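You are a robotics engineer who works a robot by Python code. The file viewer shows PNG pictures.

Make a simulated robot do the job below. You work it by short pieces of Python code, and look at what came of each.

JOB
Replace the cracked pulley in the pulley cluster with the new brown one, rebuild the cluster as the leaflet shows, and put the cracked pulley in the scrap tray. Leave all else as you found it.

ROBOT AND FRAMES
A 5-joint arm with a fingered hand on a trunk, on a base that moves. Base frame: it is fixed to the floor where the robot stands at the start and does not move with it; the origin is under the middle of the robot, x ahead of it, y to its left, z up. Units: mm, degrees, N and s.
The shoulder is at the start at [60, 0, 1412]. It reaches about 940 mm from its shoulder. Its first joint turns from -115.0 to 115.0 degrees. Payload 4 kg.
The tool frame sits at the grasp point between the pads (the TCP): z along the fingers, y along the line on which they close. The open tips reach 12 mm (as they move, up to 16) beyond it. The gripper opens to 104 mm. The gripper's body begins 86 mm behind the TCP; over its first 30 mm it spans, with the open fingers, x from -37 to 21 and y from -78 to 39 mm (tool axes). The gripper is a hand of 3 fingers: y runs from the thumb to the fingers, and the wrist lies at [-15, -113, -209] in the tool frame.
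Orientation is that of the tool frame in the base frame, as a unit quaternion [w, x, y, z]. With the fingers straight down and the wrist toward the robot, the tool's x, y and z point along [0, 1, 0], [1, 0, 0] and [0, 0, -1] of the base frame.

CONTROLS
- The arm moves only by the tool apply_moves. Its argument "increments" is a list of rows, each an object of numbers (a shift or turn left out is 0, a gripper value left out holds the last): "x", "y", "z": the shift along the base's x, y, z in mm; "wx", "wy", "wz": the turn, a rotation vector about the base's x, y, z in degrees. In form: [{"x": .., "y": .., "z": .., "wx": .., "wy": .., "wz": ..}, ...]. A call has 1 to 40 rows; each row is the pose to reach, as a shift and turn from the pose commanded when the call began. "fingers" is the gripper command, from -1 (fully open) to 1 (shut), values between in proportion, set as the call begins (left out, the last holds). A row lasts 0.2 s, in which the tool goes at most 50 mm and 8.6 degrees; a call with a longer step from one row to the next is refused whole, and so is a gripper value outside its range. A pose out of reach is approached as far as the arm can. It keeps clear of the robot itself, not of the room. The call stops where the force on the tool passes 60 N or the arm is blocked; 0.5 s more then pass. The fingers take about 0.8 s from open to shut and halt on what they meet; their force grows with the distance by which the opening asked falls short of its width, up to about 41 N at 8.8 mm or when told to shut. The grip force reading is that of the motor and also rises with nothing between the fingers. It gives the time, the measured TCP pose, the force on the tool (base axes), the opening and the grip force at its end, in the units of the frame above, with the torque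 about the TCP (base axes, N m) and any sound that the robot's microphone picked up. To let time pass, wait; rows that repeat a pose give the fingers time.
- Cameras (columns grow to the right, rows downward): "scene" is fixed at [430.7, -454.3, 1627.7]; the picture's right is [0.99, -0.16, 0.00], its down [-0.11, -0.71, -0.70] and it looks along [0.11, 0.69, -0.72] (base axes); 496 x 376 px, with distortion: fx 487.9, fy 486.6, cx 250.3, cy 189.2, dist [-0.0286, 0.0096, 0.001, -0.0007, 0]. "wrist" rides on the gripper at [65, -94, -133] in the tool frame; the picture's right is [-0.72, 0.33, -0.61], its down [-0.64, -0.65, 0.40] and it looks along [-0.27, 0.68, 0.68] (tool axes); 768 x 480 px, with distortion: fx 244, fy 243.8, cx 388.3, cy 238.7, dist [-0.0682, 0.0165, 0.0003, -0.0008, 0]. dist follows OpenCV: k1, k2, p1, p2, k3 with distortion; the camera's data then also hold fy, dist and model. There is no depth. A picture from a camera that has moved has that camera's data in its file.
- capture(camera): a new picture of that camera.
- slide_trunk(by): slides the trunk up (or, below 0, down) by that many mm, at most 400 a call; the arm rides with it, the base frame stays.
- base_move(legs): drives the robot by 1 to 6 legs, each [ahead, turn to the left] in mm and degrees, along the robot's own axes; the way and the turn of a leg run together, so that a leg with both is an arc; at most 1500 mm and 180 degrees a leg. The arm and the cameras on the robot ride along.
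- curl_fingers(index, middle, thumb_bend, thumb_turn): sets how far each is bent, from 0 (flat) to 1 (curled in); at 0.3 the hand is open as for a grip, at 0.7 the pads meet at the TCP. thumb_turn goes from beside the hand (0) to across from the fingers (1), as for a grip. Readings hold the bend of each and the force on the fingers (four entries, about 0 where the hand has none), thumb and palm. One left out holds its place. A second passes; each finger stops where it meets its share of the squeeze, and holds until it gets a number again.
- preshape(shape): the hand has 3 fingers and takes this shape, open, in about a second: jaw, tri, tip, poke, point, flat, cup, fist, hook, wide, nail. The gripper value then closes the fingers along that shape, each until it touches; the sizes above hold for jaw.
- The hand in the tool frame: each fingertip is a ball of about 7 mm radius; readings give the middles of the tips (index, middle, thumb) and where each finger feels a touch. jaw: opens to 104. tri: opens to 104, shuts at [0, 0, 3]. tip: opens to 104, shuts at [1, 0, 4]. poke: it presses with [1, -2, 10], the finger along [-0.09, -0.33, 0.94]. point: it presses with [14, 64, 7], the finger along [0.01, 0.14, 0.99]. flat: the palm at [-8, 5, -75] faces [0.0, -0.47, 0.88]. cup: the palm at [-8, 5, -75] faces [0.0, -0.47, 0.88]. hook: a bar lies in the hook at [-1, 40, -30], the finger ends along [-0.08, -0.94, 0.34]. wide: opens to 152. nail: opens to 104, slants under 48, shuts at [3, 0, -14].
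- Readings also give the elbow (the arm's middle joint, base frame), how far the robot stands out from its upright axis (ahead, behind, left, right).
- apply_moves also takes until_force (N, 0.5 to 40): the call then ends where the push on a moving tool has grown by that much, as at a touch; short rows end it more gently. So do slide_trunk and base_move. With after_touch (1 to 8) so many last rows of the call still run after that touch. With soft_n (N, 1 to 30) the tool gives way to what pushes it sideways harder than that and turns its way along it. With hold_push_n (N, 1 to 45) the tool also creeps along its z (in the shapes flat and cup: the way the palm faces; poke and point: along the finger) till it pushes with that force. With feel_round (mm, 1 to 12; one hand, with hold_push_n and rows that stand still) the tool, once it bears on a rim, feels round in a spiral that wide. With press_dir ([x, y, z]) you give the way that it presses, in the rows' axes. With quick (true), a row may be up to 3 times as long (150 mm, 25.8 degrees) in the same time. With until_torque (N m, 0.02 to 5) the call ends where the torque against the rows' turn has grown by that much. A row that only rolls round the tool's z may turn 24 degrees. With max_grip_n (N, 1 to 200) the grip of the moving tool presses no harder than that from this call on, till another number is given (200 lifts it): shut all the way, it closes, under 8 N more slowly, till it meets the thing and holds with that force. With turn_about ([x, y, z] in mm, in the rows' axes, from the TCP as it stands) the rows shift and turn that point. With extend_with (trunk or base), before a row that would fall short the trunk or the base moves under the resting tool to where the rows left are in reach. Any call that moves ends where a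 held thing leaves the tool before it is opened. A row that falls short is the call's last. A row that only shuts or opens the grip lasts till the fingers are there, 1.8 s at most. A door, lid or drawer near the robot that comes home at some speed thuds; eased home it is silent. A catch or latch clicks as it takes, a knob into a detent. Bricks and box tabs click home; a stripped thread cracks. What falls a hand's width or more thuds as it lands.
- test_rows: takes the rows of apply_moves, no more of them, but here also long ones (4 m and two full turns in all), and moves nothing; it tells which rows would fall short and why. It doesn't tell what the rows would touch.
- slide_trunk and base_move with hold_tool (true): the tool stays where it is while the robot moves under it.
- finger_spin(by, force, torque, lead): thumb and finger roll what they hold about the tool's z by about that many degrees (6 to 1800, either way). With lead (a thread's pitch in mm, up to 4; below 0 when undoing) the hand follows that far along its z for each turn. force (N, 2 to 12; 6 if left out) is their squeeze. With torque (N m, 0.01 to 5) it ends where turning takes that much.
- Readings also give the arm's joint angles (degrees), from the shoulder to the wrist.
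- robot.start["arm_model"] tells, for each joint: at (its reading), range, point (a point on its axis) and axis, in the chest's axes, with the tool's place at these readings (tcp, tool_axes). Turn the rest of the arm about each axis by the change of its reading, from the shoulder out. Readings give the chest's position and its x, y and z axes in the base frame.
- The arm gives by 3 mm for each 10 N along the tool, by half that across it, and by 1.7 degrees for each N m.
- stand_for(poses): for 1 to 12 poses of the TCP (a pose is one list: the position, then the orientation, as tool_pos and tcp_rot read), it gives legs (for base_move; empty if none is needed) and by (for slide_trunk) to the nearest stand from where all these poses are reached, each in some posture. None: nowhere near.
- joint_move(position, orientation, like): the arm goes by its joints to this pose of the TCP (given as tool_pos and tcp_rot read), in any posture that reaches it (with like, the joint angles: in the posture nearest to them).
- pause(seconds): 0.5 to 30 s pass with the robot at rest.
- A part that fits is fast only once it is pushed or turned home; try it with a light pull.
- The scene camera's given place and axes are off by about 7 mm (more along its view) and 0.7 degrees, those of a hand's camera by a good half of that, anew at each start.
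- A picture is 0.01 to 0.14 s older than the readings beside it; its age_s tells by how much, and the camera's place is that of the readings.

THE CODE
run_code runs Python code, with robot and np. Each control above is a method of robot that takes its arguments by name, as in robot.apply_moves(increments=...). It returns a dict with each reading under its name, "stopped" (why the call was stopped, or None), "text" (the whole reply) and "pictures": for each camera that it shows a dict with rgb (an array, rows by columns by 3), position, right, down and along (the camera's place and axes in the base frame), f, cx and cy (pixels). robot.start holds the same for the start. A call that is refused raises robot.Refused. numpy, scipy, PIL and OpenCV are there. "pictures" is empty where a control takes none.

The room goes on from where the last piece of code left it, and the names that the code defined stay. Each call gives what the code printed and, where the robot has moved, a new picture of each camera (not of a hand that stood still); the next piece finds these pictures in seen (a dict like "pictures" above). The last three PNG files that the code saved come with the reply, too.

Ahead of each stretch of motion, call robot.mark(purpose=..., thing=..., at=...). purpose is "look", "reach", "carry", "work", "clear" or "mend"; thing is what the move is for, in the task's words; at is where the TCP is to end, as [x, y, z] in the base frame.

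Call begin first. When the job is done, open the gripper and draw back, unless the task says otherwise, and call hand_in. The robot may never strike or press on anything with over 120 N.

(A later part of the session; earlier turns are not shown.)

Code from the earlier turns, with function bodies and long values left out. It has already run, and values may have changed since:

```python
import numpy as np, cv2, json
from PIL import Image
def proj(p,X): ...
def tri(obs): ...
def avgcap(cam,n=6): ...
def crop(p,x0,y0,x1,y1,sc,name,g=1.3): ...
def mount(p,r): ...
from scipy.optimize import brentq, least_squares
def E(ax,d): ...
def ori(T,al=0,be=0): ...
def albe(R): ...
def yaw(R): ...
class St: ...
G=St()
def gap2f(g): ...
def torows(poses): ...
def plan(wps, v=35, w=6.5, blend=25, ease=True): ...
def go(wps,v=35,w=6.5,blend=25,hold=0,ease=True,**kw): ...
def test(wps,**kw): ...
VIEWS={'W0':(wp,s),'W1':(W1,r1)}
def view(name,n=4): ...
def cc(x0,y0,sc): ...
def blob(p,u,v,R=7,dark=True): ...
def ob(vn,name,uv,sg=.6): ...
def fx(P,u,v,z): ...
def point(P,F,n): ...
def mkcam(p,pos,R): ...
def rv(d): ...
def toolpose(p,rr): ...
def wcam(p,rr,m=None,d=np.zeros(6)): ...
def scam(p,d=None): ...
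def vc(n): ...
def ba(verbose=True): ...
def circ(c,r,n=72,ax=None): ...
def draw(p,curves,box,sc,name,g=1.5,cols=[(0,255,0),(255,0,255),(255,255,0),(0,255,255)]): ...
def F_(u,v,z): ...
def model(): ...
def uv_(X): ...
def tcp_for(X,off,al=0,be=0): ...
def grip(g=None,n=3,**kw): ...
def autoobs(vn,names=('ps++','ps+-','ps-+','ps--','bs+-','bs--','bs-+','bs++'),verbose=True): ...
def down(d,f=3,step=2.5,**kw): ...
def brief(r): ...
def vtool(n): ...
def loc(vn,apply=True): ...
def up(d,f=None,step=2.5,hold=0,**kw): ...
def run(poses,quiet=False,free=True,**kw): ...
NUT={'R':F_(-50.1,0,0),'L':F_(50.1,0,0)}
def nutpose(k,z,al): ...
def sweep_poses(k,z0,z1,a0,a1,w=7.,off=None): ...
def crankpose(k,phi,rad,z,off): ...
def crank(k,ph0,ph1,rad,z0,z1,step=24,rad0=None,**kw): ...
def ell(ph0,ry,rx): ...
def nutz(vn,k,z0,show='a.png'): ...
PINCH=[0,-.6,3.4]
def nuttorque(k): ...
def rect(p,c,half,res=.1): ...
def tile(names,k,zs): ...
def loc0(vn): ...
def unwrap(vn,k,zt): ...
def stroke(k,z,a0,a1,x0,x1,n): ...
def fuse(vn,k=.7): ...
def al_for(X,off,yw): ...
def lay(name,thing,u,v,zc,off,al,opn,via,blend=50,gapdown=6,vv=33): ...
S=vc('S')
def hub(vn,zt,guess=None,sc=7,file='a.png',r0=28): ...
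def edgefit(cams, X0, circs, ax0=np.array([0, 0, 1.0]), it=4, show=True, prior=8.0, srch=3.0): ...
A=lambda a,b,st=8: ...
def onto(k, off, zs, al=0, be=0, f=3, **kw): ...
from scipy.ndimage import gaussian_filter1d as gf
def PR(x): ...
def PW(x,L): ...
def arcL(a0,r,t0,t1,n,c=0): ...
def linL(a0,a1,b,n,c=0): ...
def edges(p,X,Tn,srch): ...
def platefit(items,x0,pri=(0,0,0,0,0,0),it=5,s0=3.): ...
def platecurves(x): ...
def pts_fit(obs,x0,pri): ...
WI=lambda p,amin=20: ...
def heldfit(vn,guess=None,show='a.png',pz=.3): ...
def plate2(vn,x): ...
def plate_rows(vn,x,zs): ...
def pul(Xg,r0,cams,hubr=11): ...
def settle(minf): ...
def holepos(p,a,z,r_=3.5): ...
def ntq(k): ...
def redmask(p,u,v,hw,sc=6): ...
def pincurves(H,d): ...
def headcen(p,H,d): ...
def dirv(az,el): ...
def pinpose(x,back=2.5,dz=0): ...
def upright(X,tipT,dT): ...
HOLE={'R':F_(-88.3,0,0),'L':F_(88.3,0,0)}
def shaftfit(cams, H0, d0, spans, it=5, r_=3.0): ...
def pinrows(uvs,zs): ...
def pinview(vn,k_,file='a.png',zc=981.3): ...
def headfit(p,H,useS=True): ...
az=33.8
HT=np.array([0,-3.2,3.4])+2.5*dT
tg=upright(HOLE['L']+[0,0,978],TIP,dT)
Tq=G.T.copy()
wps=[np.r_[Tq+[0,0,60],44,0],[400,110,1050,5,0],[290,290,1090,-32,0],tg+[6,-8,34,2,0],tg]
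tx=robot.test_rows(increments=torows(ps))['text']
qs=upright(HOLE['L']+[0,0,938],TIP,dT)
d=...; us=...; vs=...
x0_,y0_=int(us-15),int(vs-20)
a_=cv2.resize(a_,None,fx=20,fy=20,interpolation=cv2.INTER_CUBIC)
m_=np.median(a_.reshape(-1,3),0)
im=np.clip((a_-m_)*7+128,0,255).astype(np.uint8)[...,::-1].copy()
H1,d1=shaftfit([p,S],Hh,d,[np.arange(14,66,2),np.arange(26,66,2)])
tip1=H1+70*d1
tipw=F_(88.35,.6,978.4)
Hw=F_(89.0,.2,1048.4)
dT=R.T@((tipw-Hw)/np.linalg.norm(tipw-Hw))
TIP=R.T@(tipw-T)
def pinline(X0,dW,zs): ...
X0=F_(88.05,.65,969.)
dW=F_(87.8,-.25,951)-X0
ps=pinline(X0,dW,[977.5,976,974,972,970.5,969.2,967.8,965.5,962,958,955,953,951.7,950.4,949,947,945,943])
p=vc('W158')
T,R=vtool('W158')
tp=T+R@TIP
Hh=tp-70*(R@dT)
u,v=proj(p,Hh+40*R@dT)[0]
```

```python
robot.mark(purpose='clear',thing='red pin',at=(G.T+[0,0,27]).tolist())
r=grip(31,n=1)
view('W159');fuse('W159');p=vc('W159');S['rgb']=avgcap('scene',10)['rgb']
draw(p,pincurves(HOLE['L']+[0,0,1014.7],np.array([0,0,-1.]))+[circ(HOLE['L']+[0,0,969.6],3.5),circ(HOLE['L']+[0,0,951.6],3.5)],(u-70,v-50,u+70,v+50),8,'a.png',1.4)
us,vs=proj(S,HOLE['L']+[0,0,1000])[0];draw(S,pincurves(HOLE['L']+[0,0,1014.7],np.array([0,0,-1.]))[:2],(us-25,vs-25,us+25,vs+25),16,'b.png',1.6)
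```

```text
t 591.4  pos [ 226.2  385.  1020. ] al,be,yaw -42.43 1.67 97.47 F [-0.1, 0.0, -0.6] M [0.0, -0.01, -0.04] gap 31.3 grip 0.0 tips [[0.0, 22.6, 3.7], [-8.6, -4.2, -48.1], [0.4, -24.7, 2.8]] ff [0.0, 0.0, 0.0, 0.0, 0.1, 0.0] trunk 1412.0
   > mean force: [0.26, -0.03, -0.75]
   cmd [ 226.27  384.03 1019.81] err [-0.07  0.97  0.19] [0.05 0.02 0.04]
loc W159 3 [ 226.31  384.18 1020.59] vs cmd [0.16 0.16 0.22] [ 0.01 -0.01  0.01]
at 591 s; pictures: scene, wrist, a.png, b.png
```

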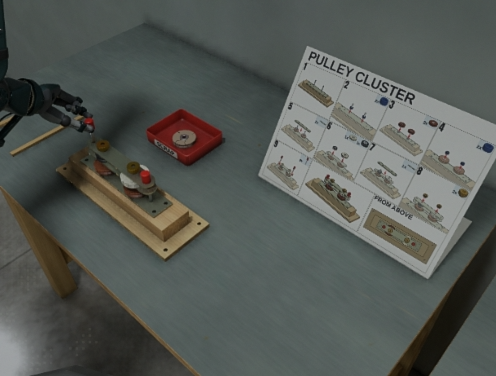

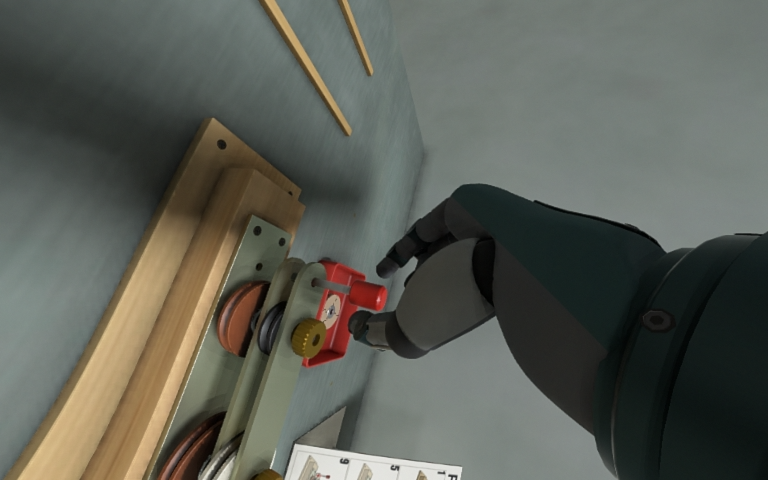

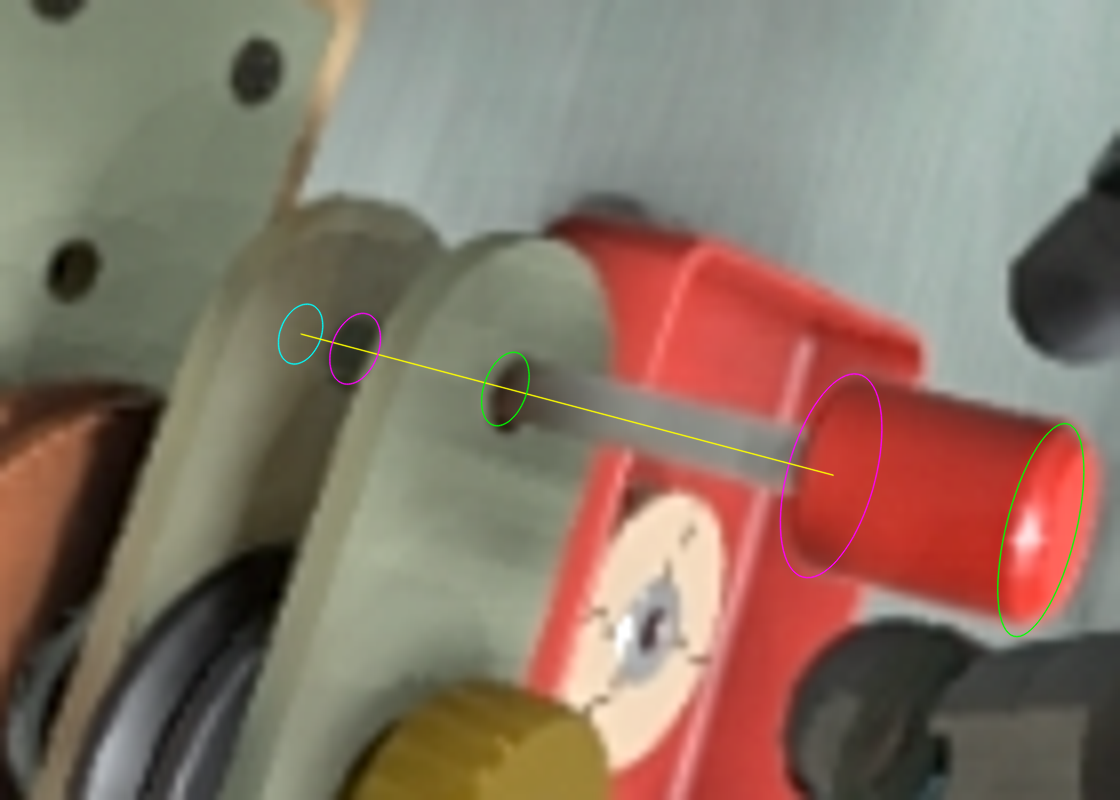

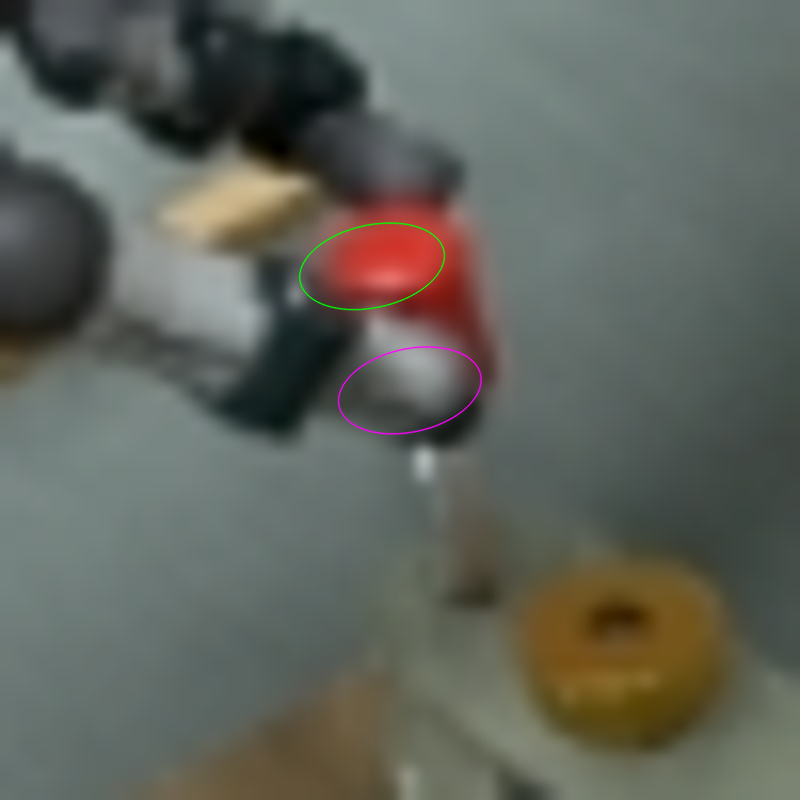

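```python
cw=cc(int(u-70),int(v-50),8);cs=cc(int(us-25),int(vs-25),16)
Xh,e=tri([(p,*cw(1056,524)),(S,*cs(390,250))]);print('top',uv_(Xh),Xh[2],e)
T,R=vtool('W159');Hp=T+R@(TIP-80.7*dT);print('as held',uv_(Hp),Hp[2])
for vn in('W158','W159'):
    q=vc(vn);print(holepos(q,88.3,969.6),holepos(q,88.3,951.6),holepos(q,88.3,913.8,3.3))
draw(p,[circ(HOLE['L']+[0,0,969.6],3.5),circ(HOLE['L']+[0,0,951.6],3.5),circ(HOLE['L']+[0,0,913.8],3.3)],(245,250,335,300),13,'a.png',1.8)
```

```text
top [89.06  3.34] 1024.7454129254825 [0.1, 0.1]
as held [88.99  3.79] 1026.1794387587925
[87.8   1.37] [87.56 -0.55] [88.24 -0.13]
[87.91  1.66] [87.81 -0.32] [88.31 -0.  ]
at 591 s; pictures: a.png
```

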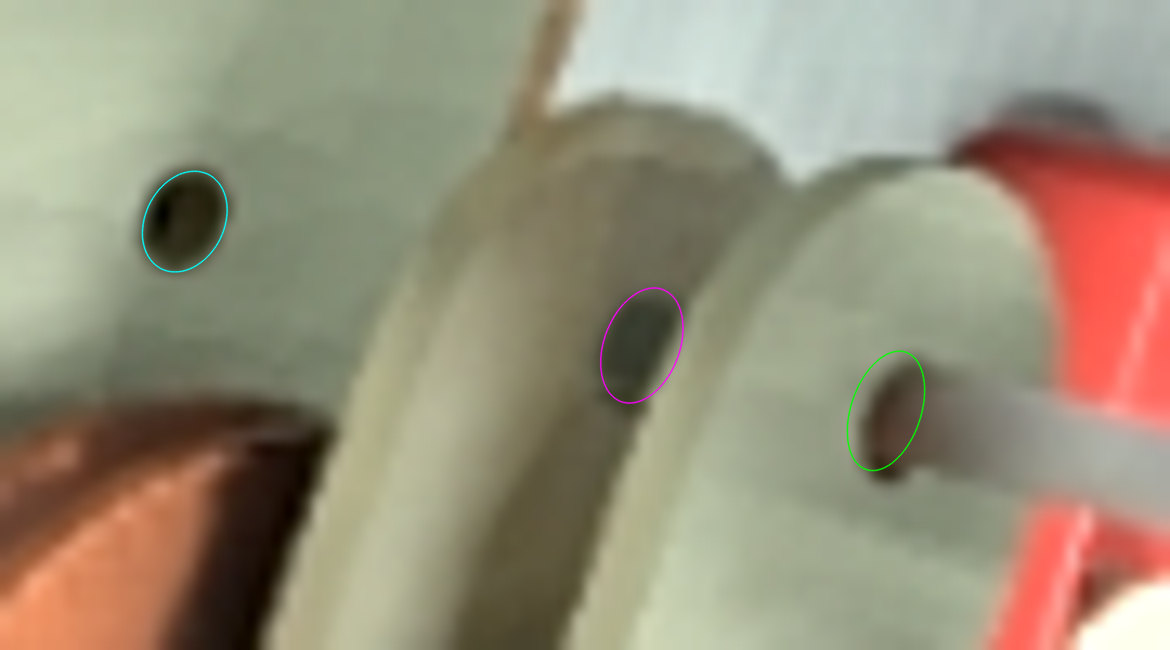

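```python
robot.mark(purpose='mend',thing='red pin',at=(G.T+F_(-.8,-3,0)-F_(0,0,0)).tolist())
r=grip(None,n=2,max_grip_n=14);settle(7)
d0=F_(87.8,-.25,951)-F_(88.05,.65,969.);d0/=np.linalg.norm(d0);ps=[]
for s_,z in((.34,944.5),(.67,944),(1.,943.3),(1.,943.3),(1.,943.3)):
    ps+=pinline(F_(88.0,.15,960),d0*(1-s_)+s_*np.array([0,0,-1.]),[z])
r=run(ps,free=False)
view('W160');loc0('W160');p=vc('W160');T,R=vtool('W160');Hp=T+R@(TIP-80.7*dT);print('head top as held',uv_(Hp),Hp[2])
print(holepos(p,88.3,969.6),holepos(p,88.3,951.6),holepos(p,88.3,913.8,3.3))
draw(p,pincurves(HOLE['L']+[0,0,1013.3],np.array([0,0,-1.]))+[circ(HOLE['L']+[0,0,969.6],3.5),circ(HOLE['L']+[0,0,951.6],3.5)],(u-70,v-50,u+70,v+50),8,'a.png',1.4)
S['rgb']=avgcap('scene',10)['rgb'];draw(S,pincurves(HOLE['L']+[0,0,1013.3],np.array([0,0,-1.]))[:2],(us-25,vs-25,us+25,vs+25),16,'b.png',1.6)
```

```text
t 593.1  pos [ 226.2  385.  1020. ] al,be,yaw -42.43 1.67 97.47 F [0.7, -0.4, -0.5] M [0.03, 0.02, -0.02] gap 14.2 grip 14.0 tips [[1.2, 11.0, 4.4], [-8.6, -4.5, -54.2], [-0.9, -14.7, 2.7]] ff [11.8, 0.1, 0.0, 0.0, 11.9, 0.0] trunk 1412.0
   > mean force: [-0.12, 0.08, -0.08]
   > touch: [[0.5, 6.3, 2.4], -, [0.1, -10.3, 3.3]]
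   cmd [ 226.3   384.14 1020.35] err [-0.1   0.86 -0.35] [0.01 0.06 0.01]
[ 225.42  383.01 1019.55  -43.07    1.07]
[ 224.82  382.18 1019.08  -43.74    0.36]
[ 224.22  381.37 1018.39  -44.42   -0.35]
[ 224.22  381.37 1018.39  -44.42   -0.35]
[ 224.22  381.37 1018.39  -44.42   -0.35]
t 594.2  pos [ 224.7  381.4 1018. ] al,be,yaw -44.42 -0.42 97.48 F [-0.8, 0.1, 2.4] M [0.01, -0.02, 0.02] gap 14.1 grip 14.4 tips [[1.2, 11.0, 4.4], [-8.3, -2.4, -58.0], [-0.9, -14.7, 2.7]] ff [12.4, 0.0, 0.0, 0.1, 11.9, 0.1] trunk 1412.0
   > mean force: [-0.2, 0.63, 2.95]
   > touch: [[1.0, 7.3, 2.5], -, [-0.2, -10.7, 3.3]]
   cmd [ 224.22  381.37 1018.39] err [ 0.48  0.03 -0.39] [ 0.07  0.01 -0.02]
loc W160 3 [ 224.41  381.22 1018.39] vs cmd [-0.38  0.26  0.14] [ 0.02  0.04 -0.01]
head top as held [87.78  0.2 ] 1024.0073129751472
[88.04  1.48] [87.93  0.88] [88.36  0.03]
at 594 s; pictures: scene, wrist, a.png, b.png
```

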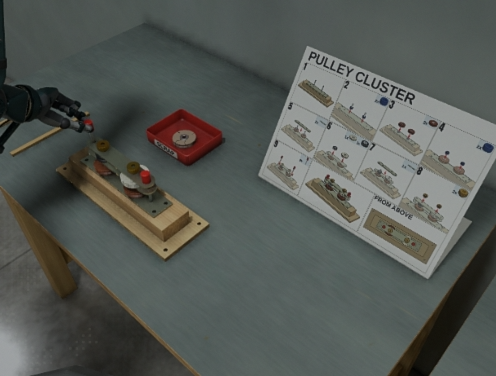

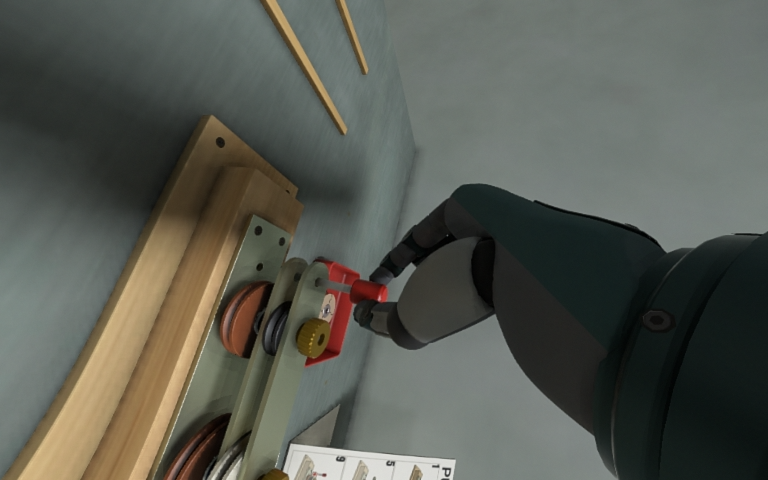

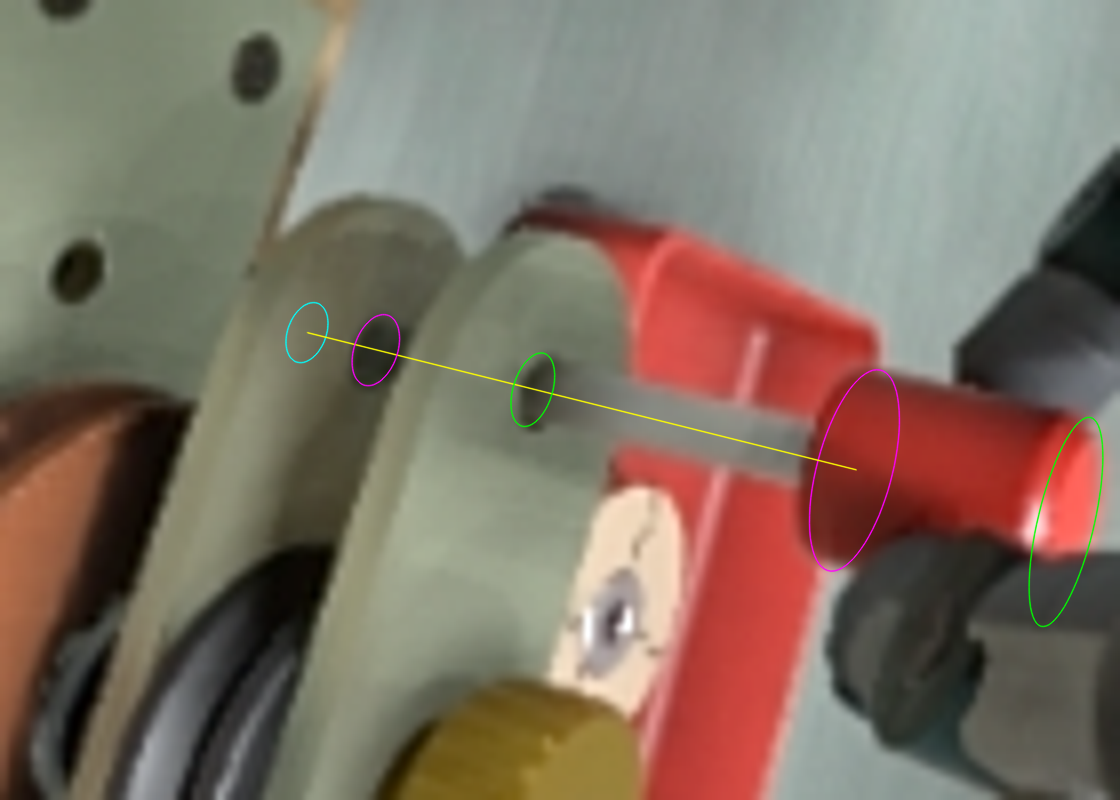

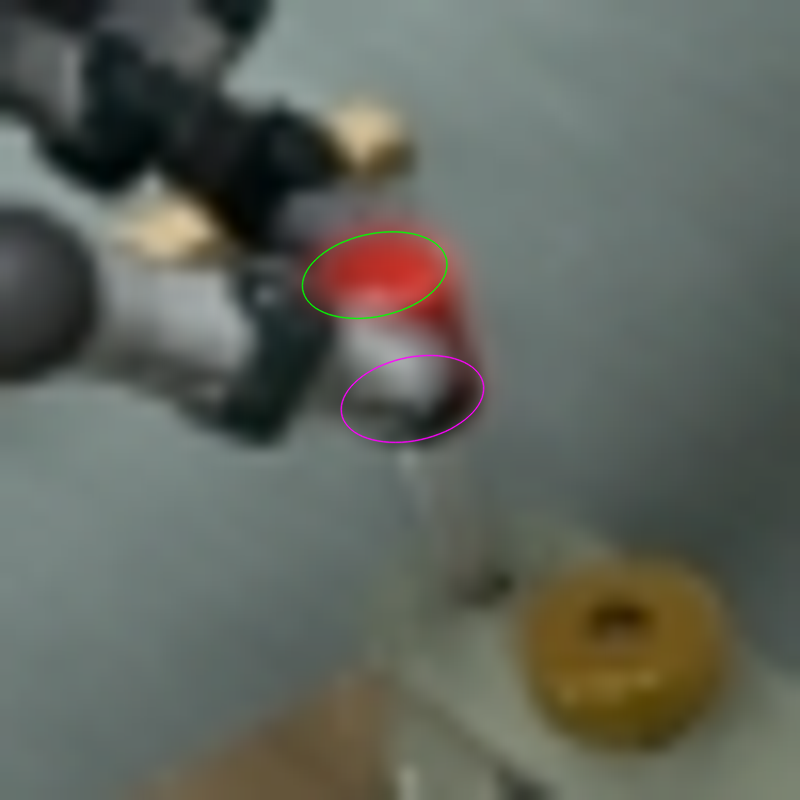

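```python
Ht=F_(88.2,.4,1024.)
tg=np.array(tcp_for(Ht+[0,0,4],[1.,-.9,11.5],0));print(tg)
robot.mark(purpose='reach',thing='red pin',at=tg[:3].tolist())
r=grip(31,n=1)
Tq=G.T.copy();ab=albe(G.R)
r=go([np.r_[Tq+[0,0,11],ab[0]+1,0],np.r_[Tq+[.5,0,25],ab[0]+6,0]],v=14,ease=False,blend=4)
r=go([tg+[0,0,4,-15,0],tg],v=14,w=7.5,blend=4,fingers=gap2f(1.5),max_grip_n=6)
view('W161');fuse('W161');p=vc('W161');T,R=vtool('W161');print('head top in tool',R.T@(Ht-T))
Hn=Ht-[0,0,10.7];u,v=proj(p,Hn)[0];draw(p,pincurves(Hn,np.array([0,0,-1.]))[:2]+[circ(HOLE['L']+[0,0,969.6],3.5)],(u-60,v-60,u+60,v+60),8,'a.png',1.6)
S['rgb']=avgcap('scene',10)['rgb'];draw(S,pincurves(Hn,np.array([0,0,-1.]))[:2],(us-25,vs-25,us+25,vs+25),16,'b.png',1.6)
```

```text
[ 228.63  379.84 1039.5     0.      0.  ]
t 595.5  pos [ 224.7  381.3 1017.8] al,be,yaw -44.40 -0.20 97.39 F [0.2, 0.3, -0.1] M [-0.01, -0.04, 0.01] gap 32.1 grip 0.0 tips [[-0.7, 21.8, 4.4], [-8.3, -4.5, -47.7], [0.5, -23.0, 2.7]] ff [0.1, 0.0, 0.0, 0.1, 0.0, 0.0] trunk 1412.0
   > mean force: [0.12, 0.11, 0.72]
   cmd [ 224.22  381.37 1018.39] err [ 0.48 -0.07 -0.59] [-0.15 -0.01 -0.11]
t 596.3  pos [ 225.7  382.  1043.6] al,be,yaw -38.44 -0.20 93.59 F [0.3, -0.3, 0.1] M [-0.02, -0.01, -0.02] gap 32.2 grip 0.0 tips [[-0.7, 21.8, 4.4], [-7.8, -4.2, -47.5], [0.5, -23.0, 2.7]] ff [0.0, 0.0, 0.0, 0.0, 0.0, 0.1] trunk 1411.9
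   cmd [ 224.92  381.49 1043.43] err [0.78 0.51 0.17] [ 0.16 -0.   -0.16]
t 598.8  pos [ 228.3  379.5 1039.5] al,be,yaw 0.11 0.04 48.93 F [-1.1, 0.0, 0.3] M [-0.03, 0.0, -0.03] gap 0.2 grip 5.3 tips [[1.8, 2.9, 4.4], [-7.6, -2.9, -54.7], [-0.2, -6.8, 3.2]] ff [0.1, 0.0, 0.0, 0.0, 0.1, 0.0] trunk 1412.0
   cmd [ 228.56  379.77 1039.5 ] err [-0.26 -0.27  0.  ] [0.03 0.09 0.07]
loc W161 5 [ 227.9   379.19 1039.65] vs cmd [-0.57  0.44  0.27] [0.   0.03 0.06]
head top in tool [ 0.87  0.09 15.66]
at 599 s; pictures: scene, wrist, a.png, b.png
```

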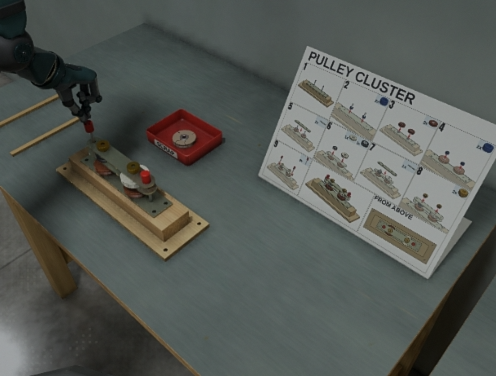

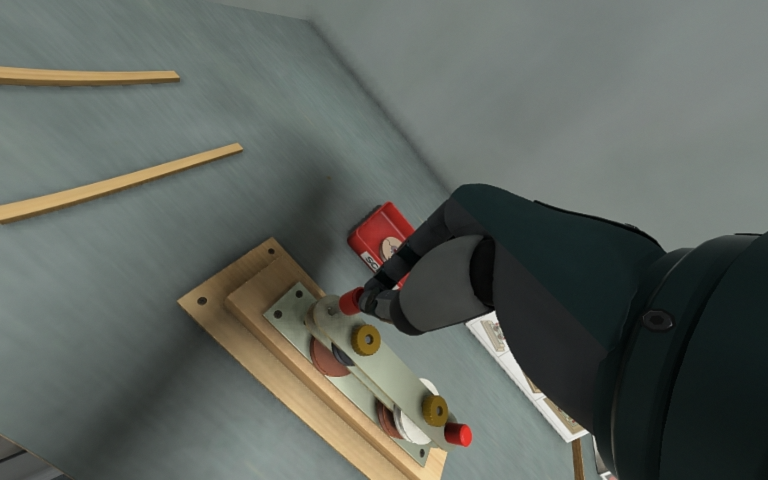

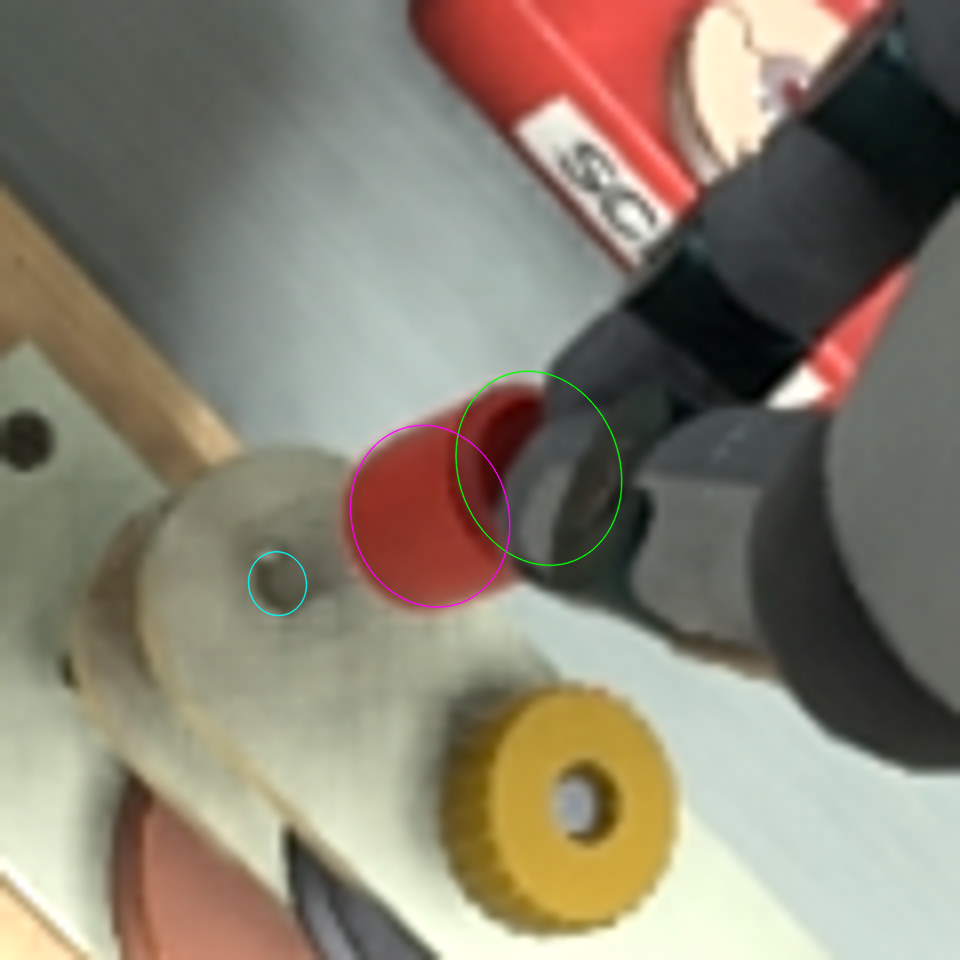

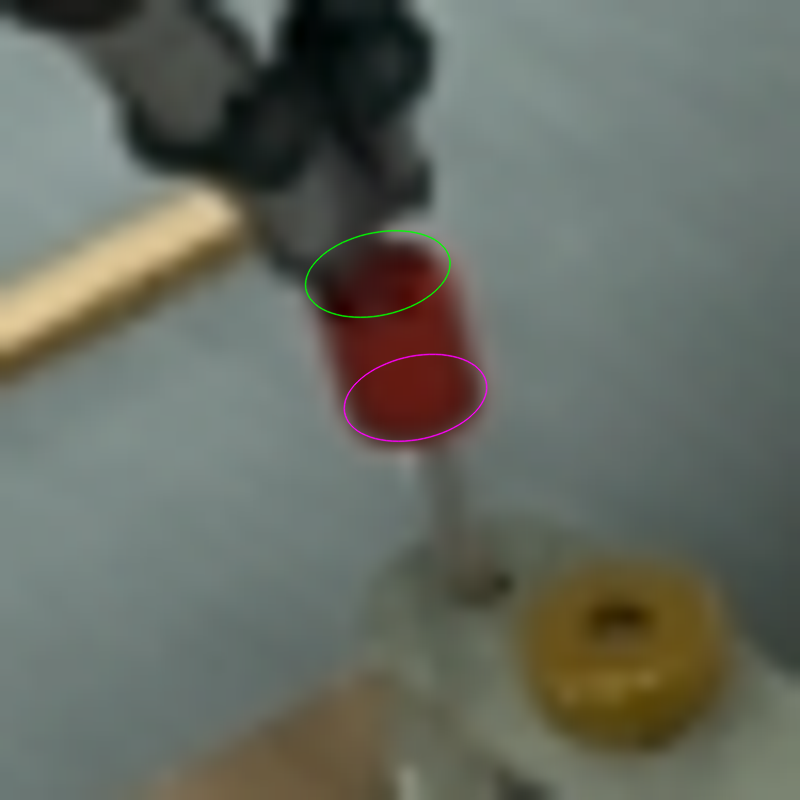

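```python
T1=G.T+G.R@np.array([0,1.2,0])
ps=[(np.r_[T1[:2],z],ori(T1)) for z in np.r_[1038,np.arange(1035.5,1003,-2.3),1001.5,1000,998.8]]
robot.mark(purpose='work',thing='red pin',at=[T1[0],T1[1],1003])
r=run(ps,free=False,until_force=22)
view('W162');loc0('W162');p=vc('W162');T,R=vtool('W162')
pinview('W162','L');S['rgb']=avgcap('scene',10)['rgb'];crop(S,70,115,130,185,14,'b.png',1.6)
```

```text
t 602.9  pos [ 229.6  381.1 1002.4] al,be,yaw -0.04 0.11 48.78 F [0.0, -1.2, 7.6] M [-0.04, 0.05, 0.0] gap 0.2 grip 5.2 tips [[1.8, 2.9, 4.4], [-8.8, -3.0, -55.3], [-0.2, -6.8, 3.2]] ff [0.0, 0.0, 0.0, 0.0, 0.0, 0.0] trunk 1412.0
   > heard: snap
   cmd [228.89 380.27 998.8 ] err [0.71 0.83 3.6 ] [-0.11  0.04 -0.07]
loc W162 5 [ 229.44  380.48 1002.31] vs cmd [ 0.19 -0.41  0.46] [-0.04 -0.01 -0.03]
at 603 s; pictures: scene, wrist, a.png, b.png
```

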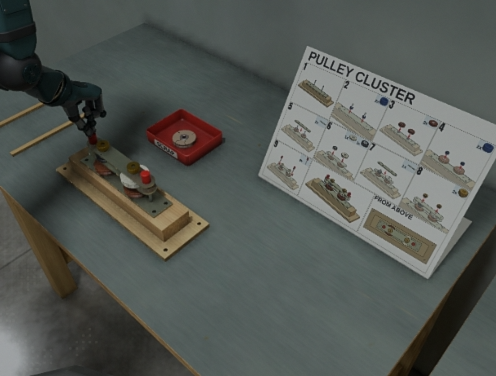

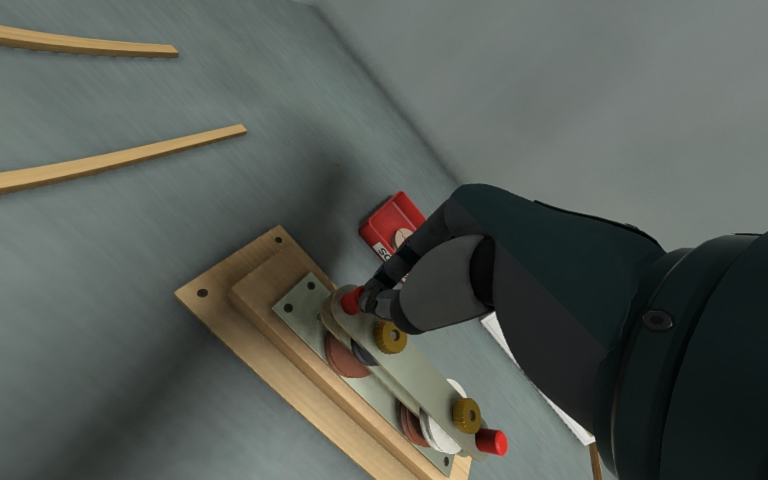

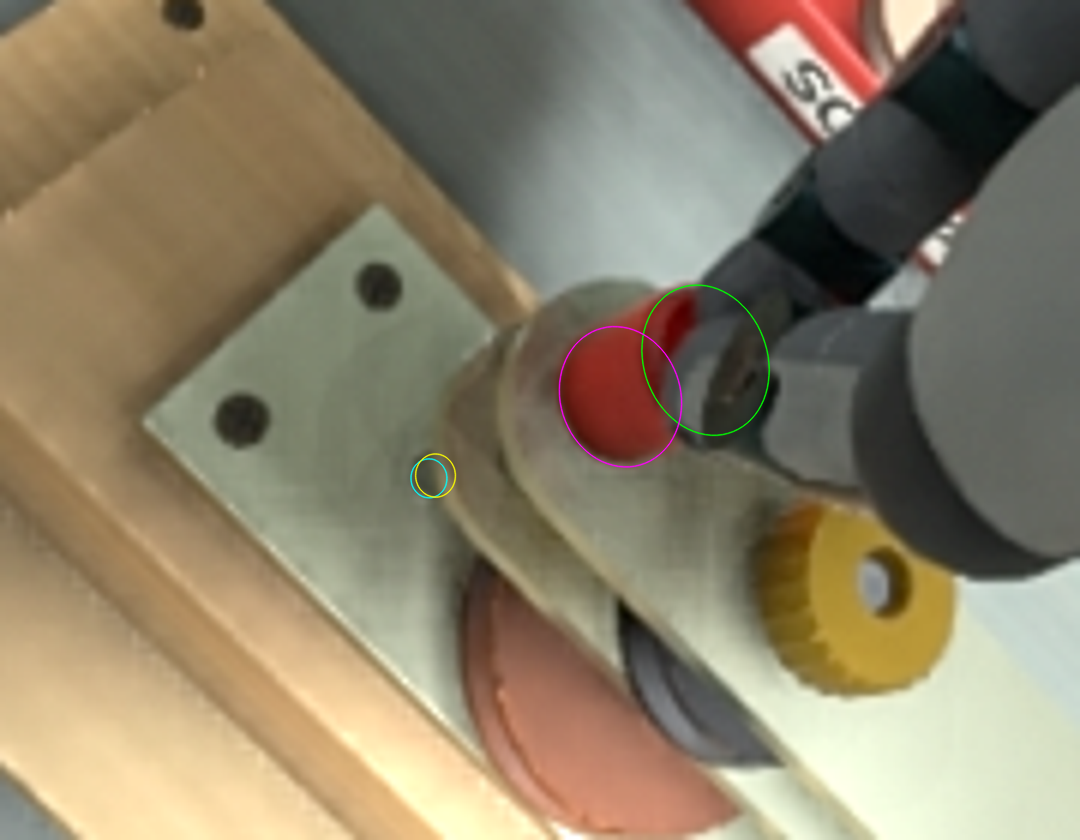

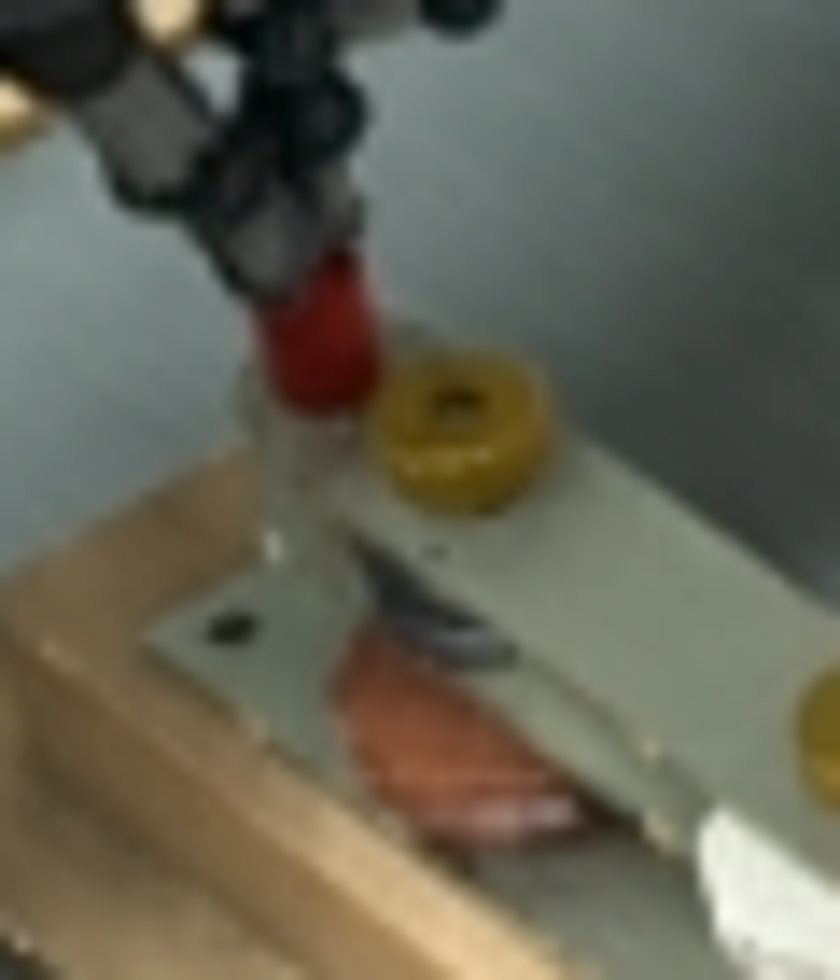

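```python
tg=np.array(tcp_for(HOLE['L']+[0,0,983],PINCH,0))
robot.mark(purpose='reach',thing='red pin',at=tg[:3].tolist())
r=run([(np.r_[G.T[:2],1006.5],G.R.copy())],free=False)
r=grip(31,n=1,max_grip_n=12)
r=go([tg],v=10)
view('W163');fuse('W163');p=vc('W163');T,R=vtool('W163');off=R.T@(HOLE['L']+[0,0,983]-T);print('pin in tool',off);H_=headfit(p,HOLE['L']+[0,0,981.3],False)
pinview('W163','L')
if abs(off[0])<1.6 and abs(off[1]+.6)<2.5:
    robot.mark(purpose='work',thing='red pin',at=(G.T+[0,0,1.5]).tolist())
    r=grip(None,n=2,max_grip_n=12);view('W164')
    r=run([(G.T+[0,0,d_],G.R.copy()) for d_ in(.5,1.,1.6,1.6,1.6)],free=False)
    view('W165');ims=[]
    for vn in('W164','W165'):
        crop(VIEWS[vn][0],320,245,440,355,5,'b.png',1.6);ims.append(cv2.imread('b.png'))
    cv2.imwrite('b.png',np.hstack(ims))
```

```text
t 603.5  pos [ 229.5  379.8 1006.9] al,be,yaw -0.04 0.11 48.78 F [0.0, 0.1, -0.3] M [0.0, -0.01, -0.02] gap 0.2 grip 5.7 tips [[1.8, 2.9, 4.4], [-7.7, -2.9, -57.1], [-0.2, -6.8, 3.2]] ff [0.0, 0.0, 0.0, 0.0, 0.0, 0.0] trunk 1411.9
   cmd [ 228.89  380.27 1006.5 ] err [ 0.61 -0.47  0.4 ] [-0.11  0.04 -0.07]
t 604.6  pos [ 229.7  380.1 1006.9] al,be,yaw -0.04 0.11 48.78 F [0.4, 0.3, 0.7] M [0.03, 0.01, 0.0] gap 30.8 grip 0.1 tips [[-0.2, 22.7, 3.6], [-9.1, -4.4, -46.0], [-0.1, -24.1, 3.5]] ff [0.0, 0.0, 0.1, 0.0, 0.0, 0.0] trunk 1412.0
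   > mean force: [0.01, 0.33, 0.07]
   cmd [ 228.89  380.27 1006.5 ] err [ 0.81 -0.17  0.4 ] [-0.11  0.04 -0.07]
t 605.9  pos [227.9 381.1 985.6] al,be,yaw 0.11 0.04 48.89 F [0.0, 0.3, -0.4] M [0.0, 0.04, 0.0] gap 30.9 grip 0.1 tips [[-0.2, 22.7, 3.6], [-9.1, -4.4, -46.0], [-0.1, -24.1, 3.5]] ff [0.0, 0.0, 0.0, 0.0, 0.0, 0.1] trunk 1412.0
   cmd [227.42 380.3  986.24] err [ 0.48  0.8  -0.64] [ 0.03  0.09 -0.1 ]
loc W163 5 [227.36 380.51 985.73] vs cmd [ 0.    0.56 -0.35] [0.03 0.02 0.  ]
pin in tool [-0.22 -0.93  2.73]
head [88.38  0.04] 980.45 [ 0.22  0.5  -0.06  0.25]
t 607.6  pos [228.  380.8 985.1] al,be,yaw 0.11 0.04 48.89 F [0.0, 0.0, 0.5] M [0.01, 0.01, -0.02] gap 12.9 grip 12.1 tips [[1.6, 12.2, 3.0], [-8.7, -5.1, -54.4], [0.4, -15.4, 3.3]] ff [11.4, 0.0, 0.1, 0.0, 11.8, 0.1] trunk 1411.9
   > mean force: [-0.15, 0.1, 0.07]
   > touch: [[0.9, 7.9, 4.2], -, [-1.1, -10.0, 3.0]]
   cmd [227.38 380.45 985.88] err [ 0.62  0.35 -0.78] [ 0.07  0.04 -0.09]
t 609.0  pos [227.9 380.9 985.6] al,be,yaw 0.11 0.04 48.89 F [0.1, -0.2, -4.2] M [-0.02, -0.01, -0.01] gap 12.9 grip 12.3 tips [[1.6, 12.2, 3.0], [-9.1, -2.9, -58.4], [0.4, -15.4, 3.3]] ff [10.6, 0.1, 0.1, 0.0, 10.7, 0.0] trunk 1411.9
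   > mean force: [0.51, -0.27, -3.68]
   > touch: [[0.7, 7.8, 4.1], -, [-1.0, -10.2, 2.7]]
   cmd [227.38 380.45 987.48] err [ 0.52  0.45 -1.88] [ 0.07  0.04 -0.09]
at 609 s; pictures: scene, wrist, a.png, b.png
```

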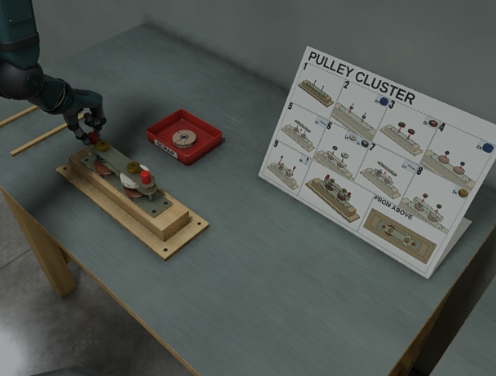

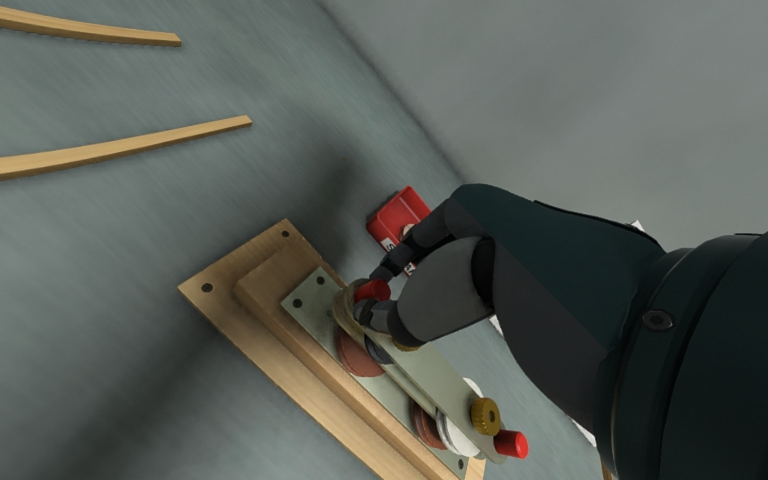

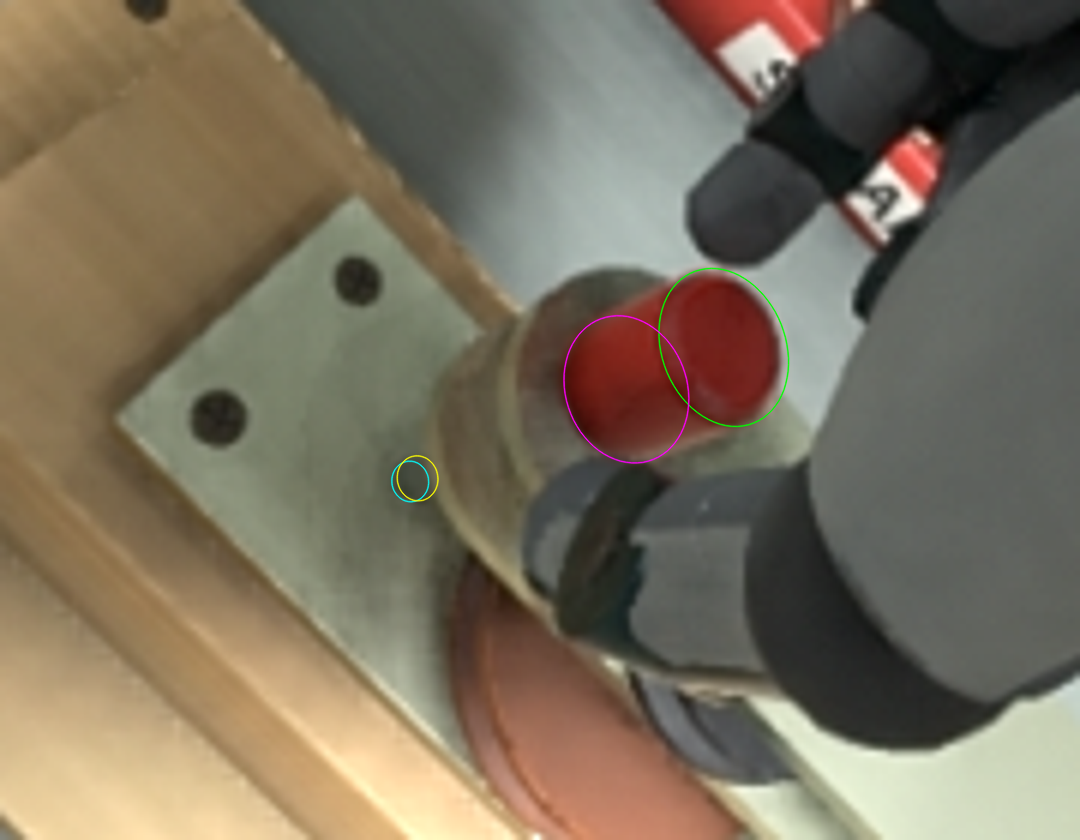

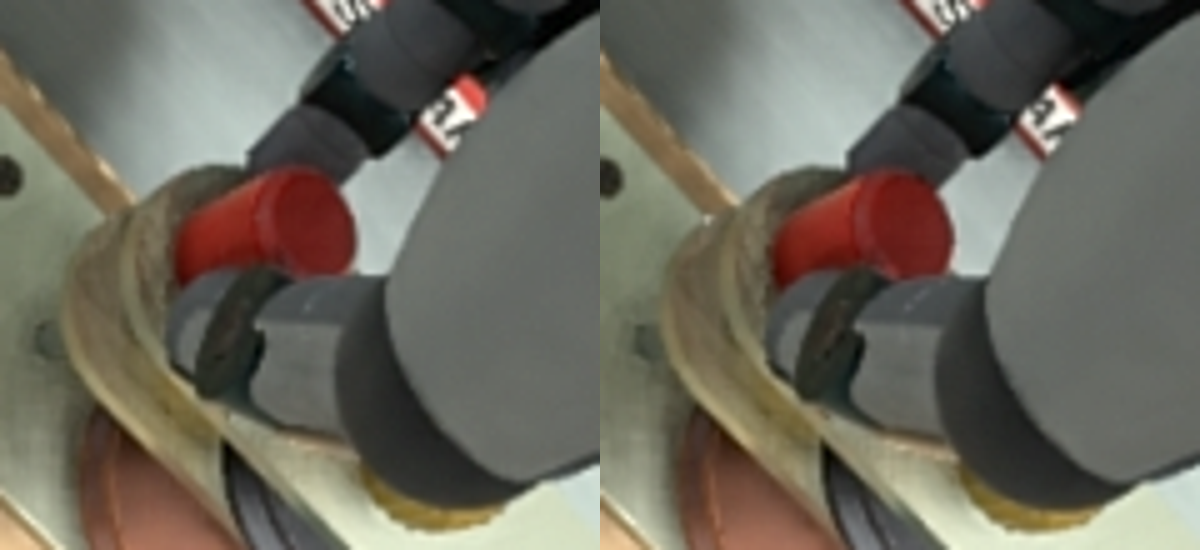

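```python
def unwrap(vn,k,z0=977.5,z1=985.5):
    p=vc(vn);an=np.radians(np.arange(0,360,.5));zz=np.linspace(z1,z0,24);A_,Z_=np.meshgrid(an,zz)
    P=np.c_[NUT[k][0]+12.3*np.cos(A_).ravel(),NUT[k][1]+12.3*np.sin(A_).ravel(),Z_.ravel()];uv=proj(p,P).reshape(24,720,2).astype(np.float32)
    im=cv2.remap(p['rgb'],uv[...,0],uv[...,1],cv2.INTER_CUBIC).astype(float)
    dv=p['position']-(NUT[k]+[0,0,982]);ca=np.degrees(np.arctan2(dv[1],dv[0]))%360
    return im,ca
rows=[];tops=[]
for vn in('W138','W139','W140','W144','W146','W148','W149','W151','W153'):
    im,ca=unwrap(vn,'R');g=im[4:20,:,:2].mean((0,2));g=(g-gf(g,24,mode='wrap'))/gf(g,24,mode='wrap');an=np.arange(0,360,.5);w_=np.exp(-((an-ca+180)%360-180)**2/2/28**2)
    sp_=[(n,(g*w_*np.exp(-1j*np.radians(an)*n)).sum()/w_.sum()) for n in range(16,40)];nb=max(sp_,key=lambda t:abs(t[1]))
    c24=dict(sp_)[24];print(vn,'cam az %.0f'%ca,'best n',nb[0],'amp %.3f'%abs(c24),'phase deg (of 15) %.1f'%((-np.degrees(np.angle(c24))/24)%15))
    rows.append(cv2.resize(np.clip(im[:,200:600]/np.median(im[:,int(ca*2)-40:int(ca*2)+40,0])*150,0,255).astype(np.uint8),(1200,72),interpolation=cv2.INTER_CUBIC))
    if vn in('W138','W140','W149','W151'):
        t=rect(vc(vn),NUT['R']+[0,0,985.8],15,.1).astype(np.float32).mean(2);t=(t/cv2.GaussianBlur(t,(0,0),18)-1)*1200+128;tops.append(np.clip(t,0,255).astype(np.uint8))
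Image.fromarray(np.vstack(rows)).save('a.png');Image.fromarray(np.hstack(tops)).save('b.png')
```

```text
W138 cam az 179 best n 22 amp 0.010 phase deg (of 15) 2.7
W139 cam az 187 best n 22 amp 0.037 phase deg (of 15) 1.7
W140 cam az 170 best n 23 amp 0.031 phase deg (of 15) 12.3
W144 cam az 207 best n 22 amp 0.022 phase deg (of 15) 3.4
W146 cam az 208 best n 21 amp 0.018 phase deg (of 15) 3.1
W148 cam az 207 best n 22 amp 0.022 phase deg (of 15) 3.9
W149 cam az 185 best n 22 amp 0.006 phase deg (of 15) 13.9
W151 cam az 185 best n 22 amp 0.009 phase deg (of 15) 15.0
W153 cam az 186 best n 22 amp 0.010 phase deg (of 15) 1.9
at 609 s; pictures: a.png, b.png
```

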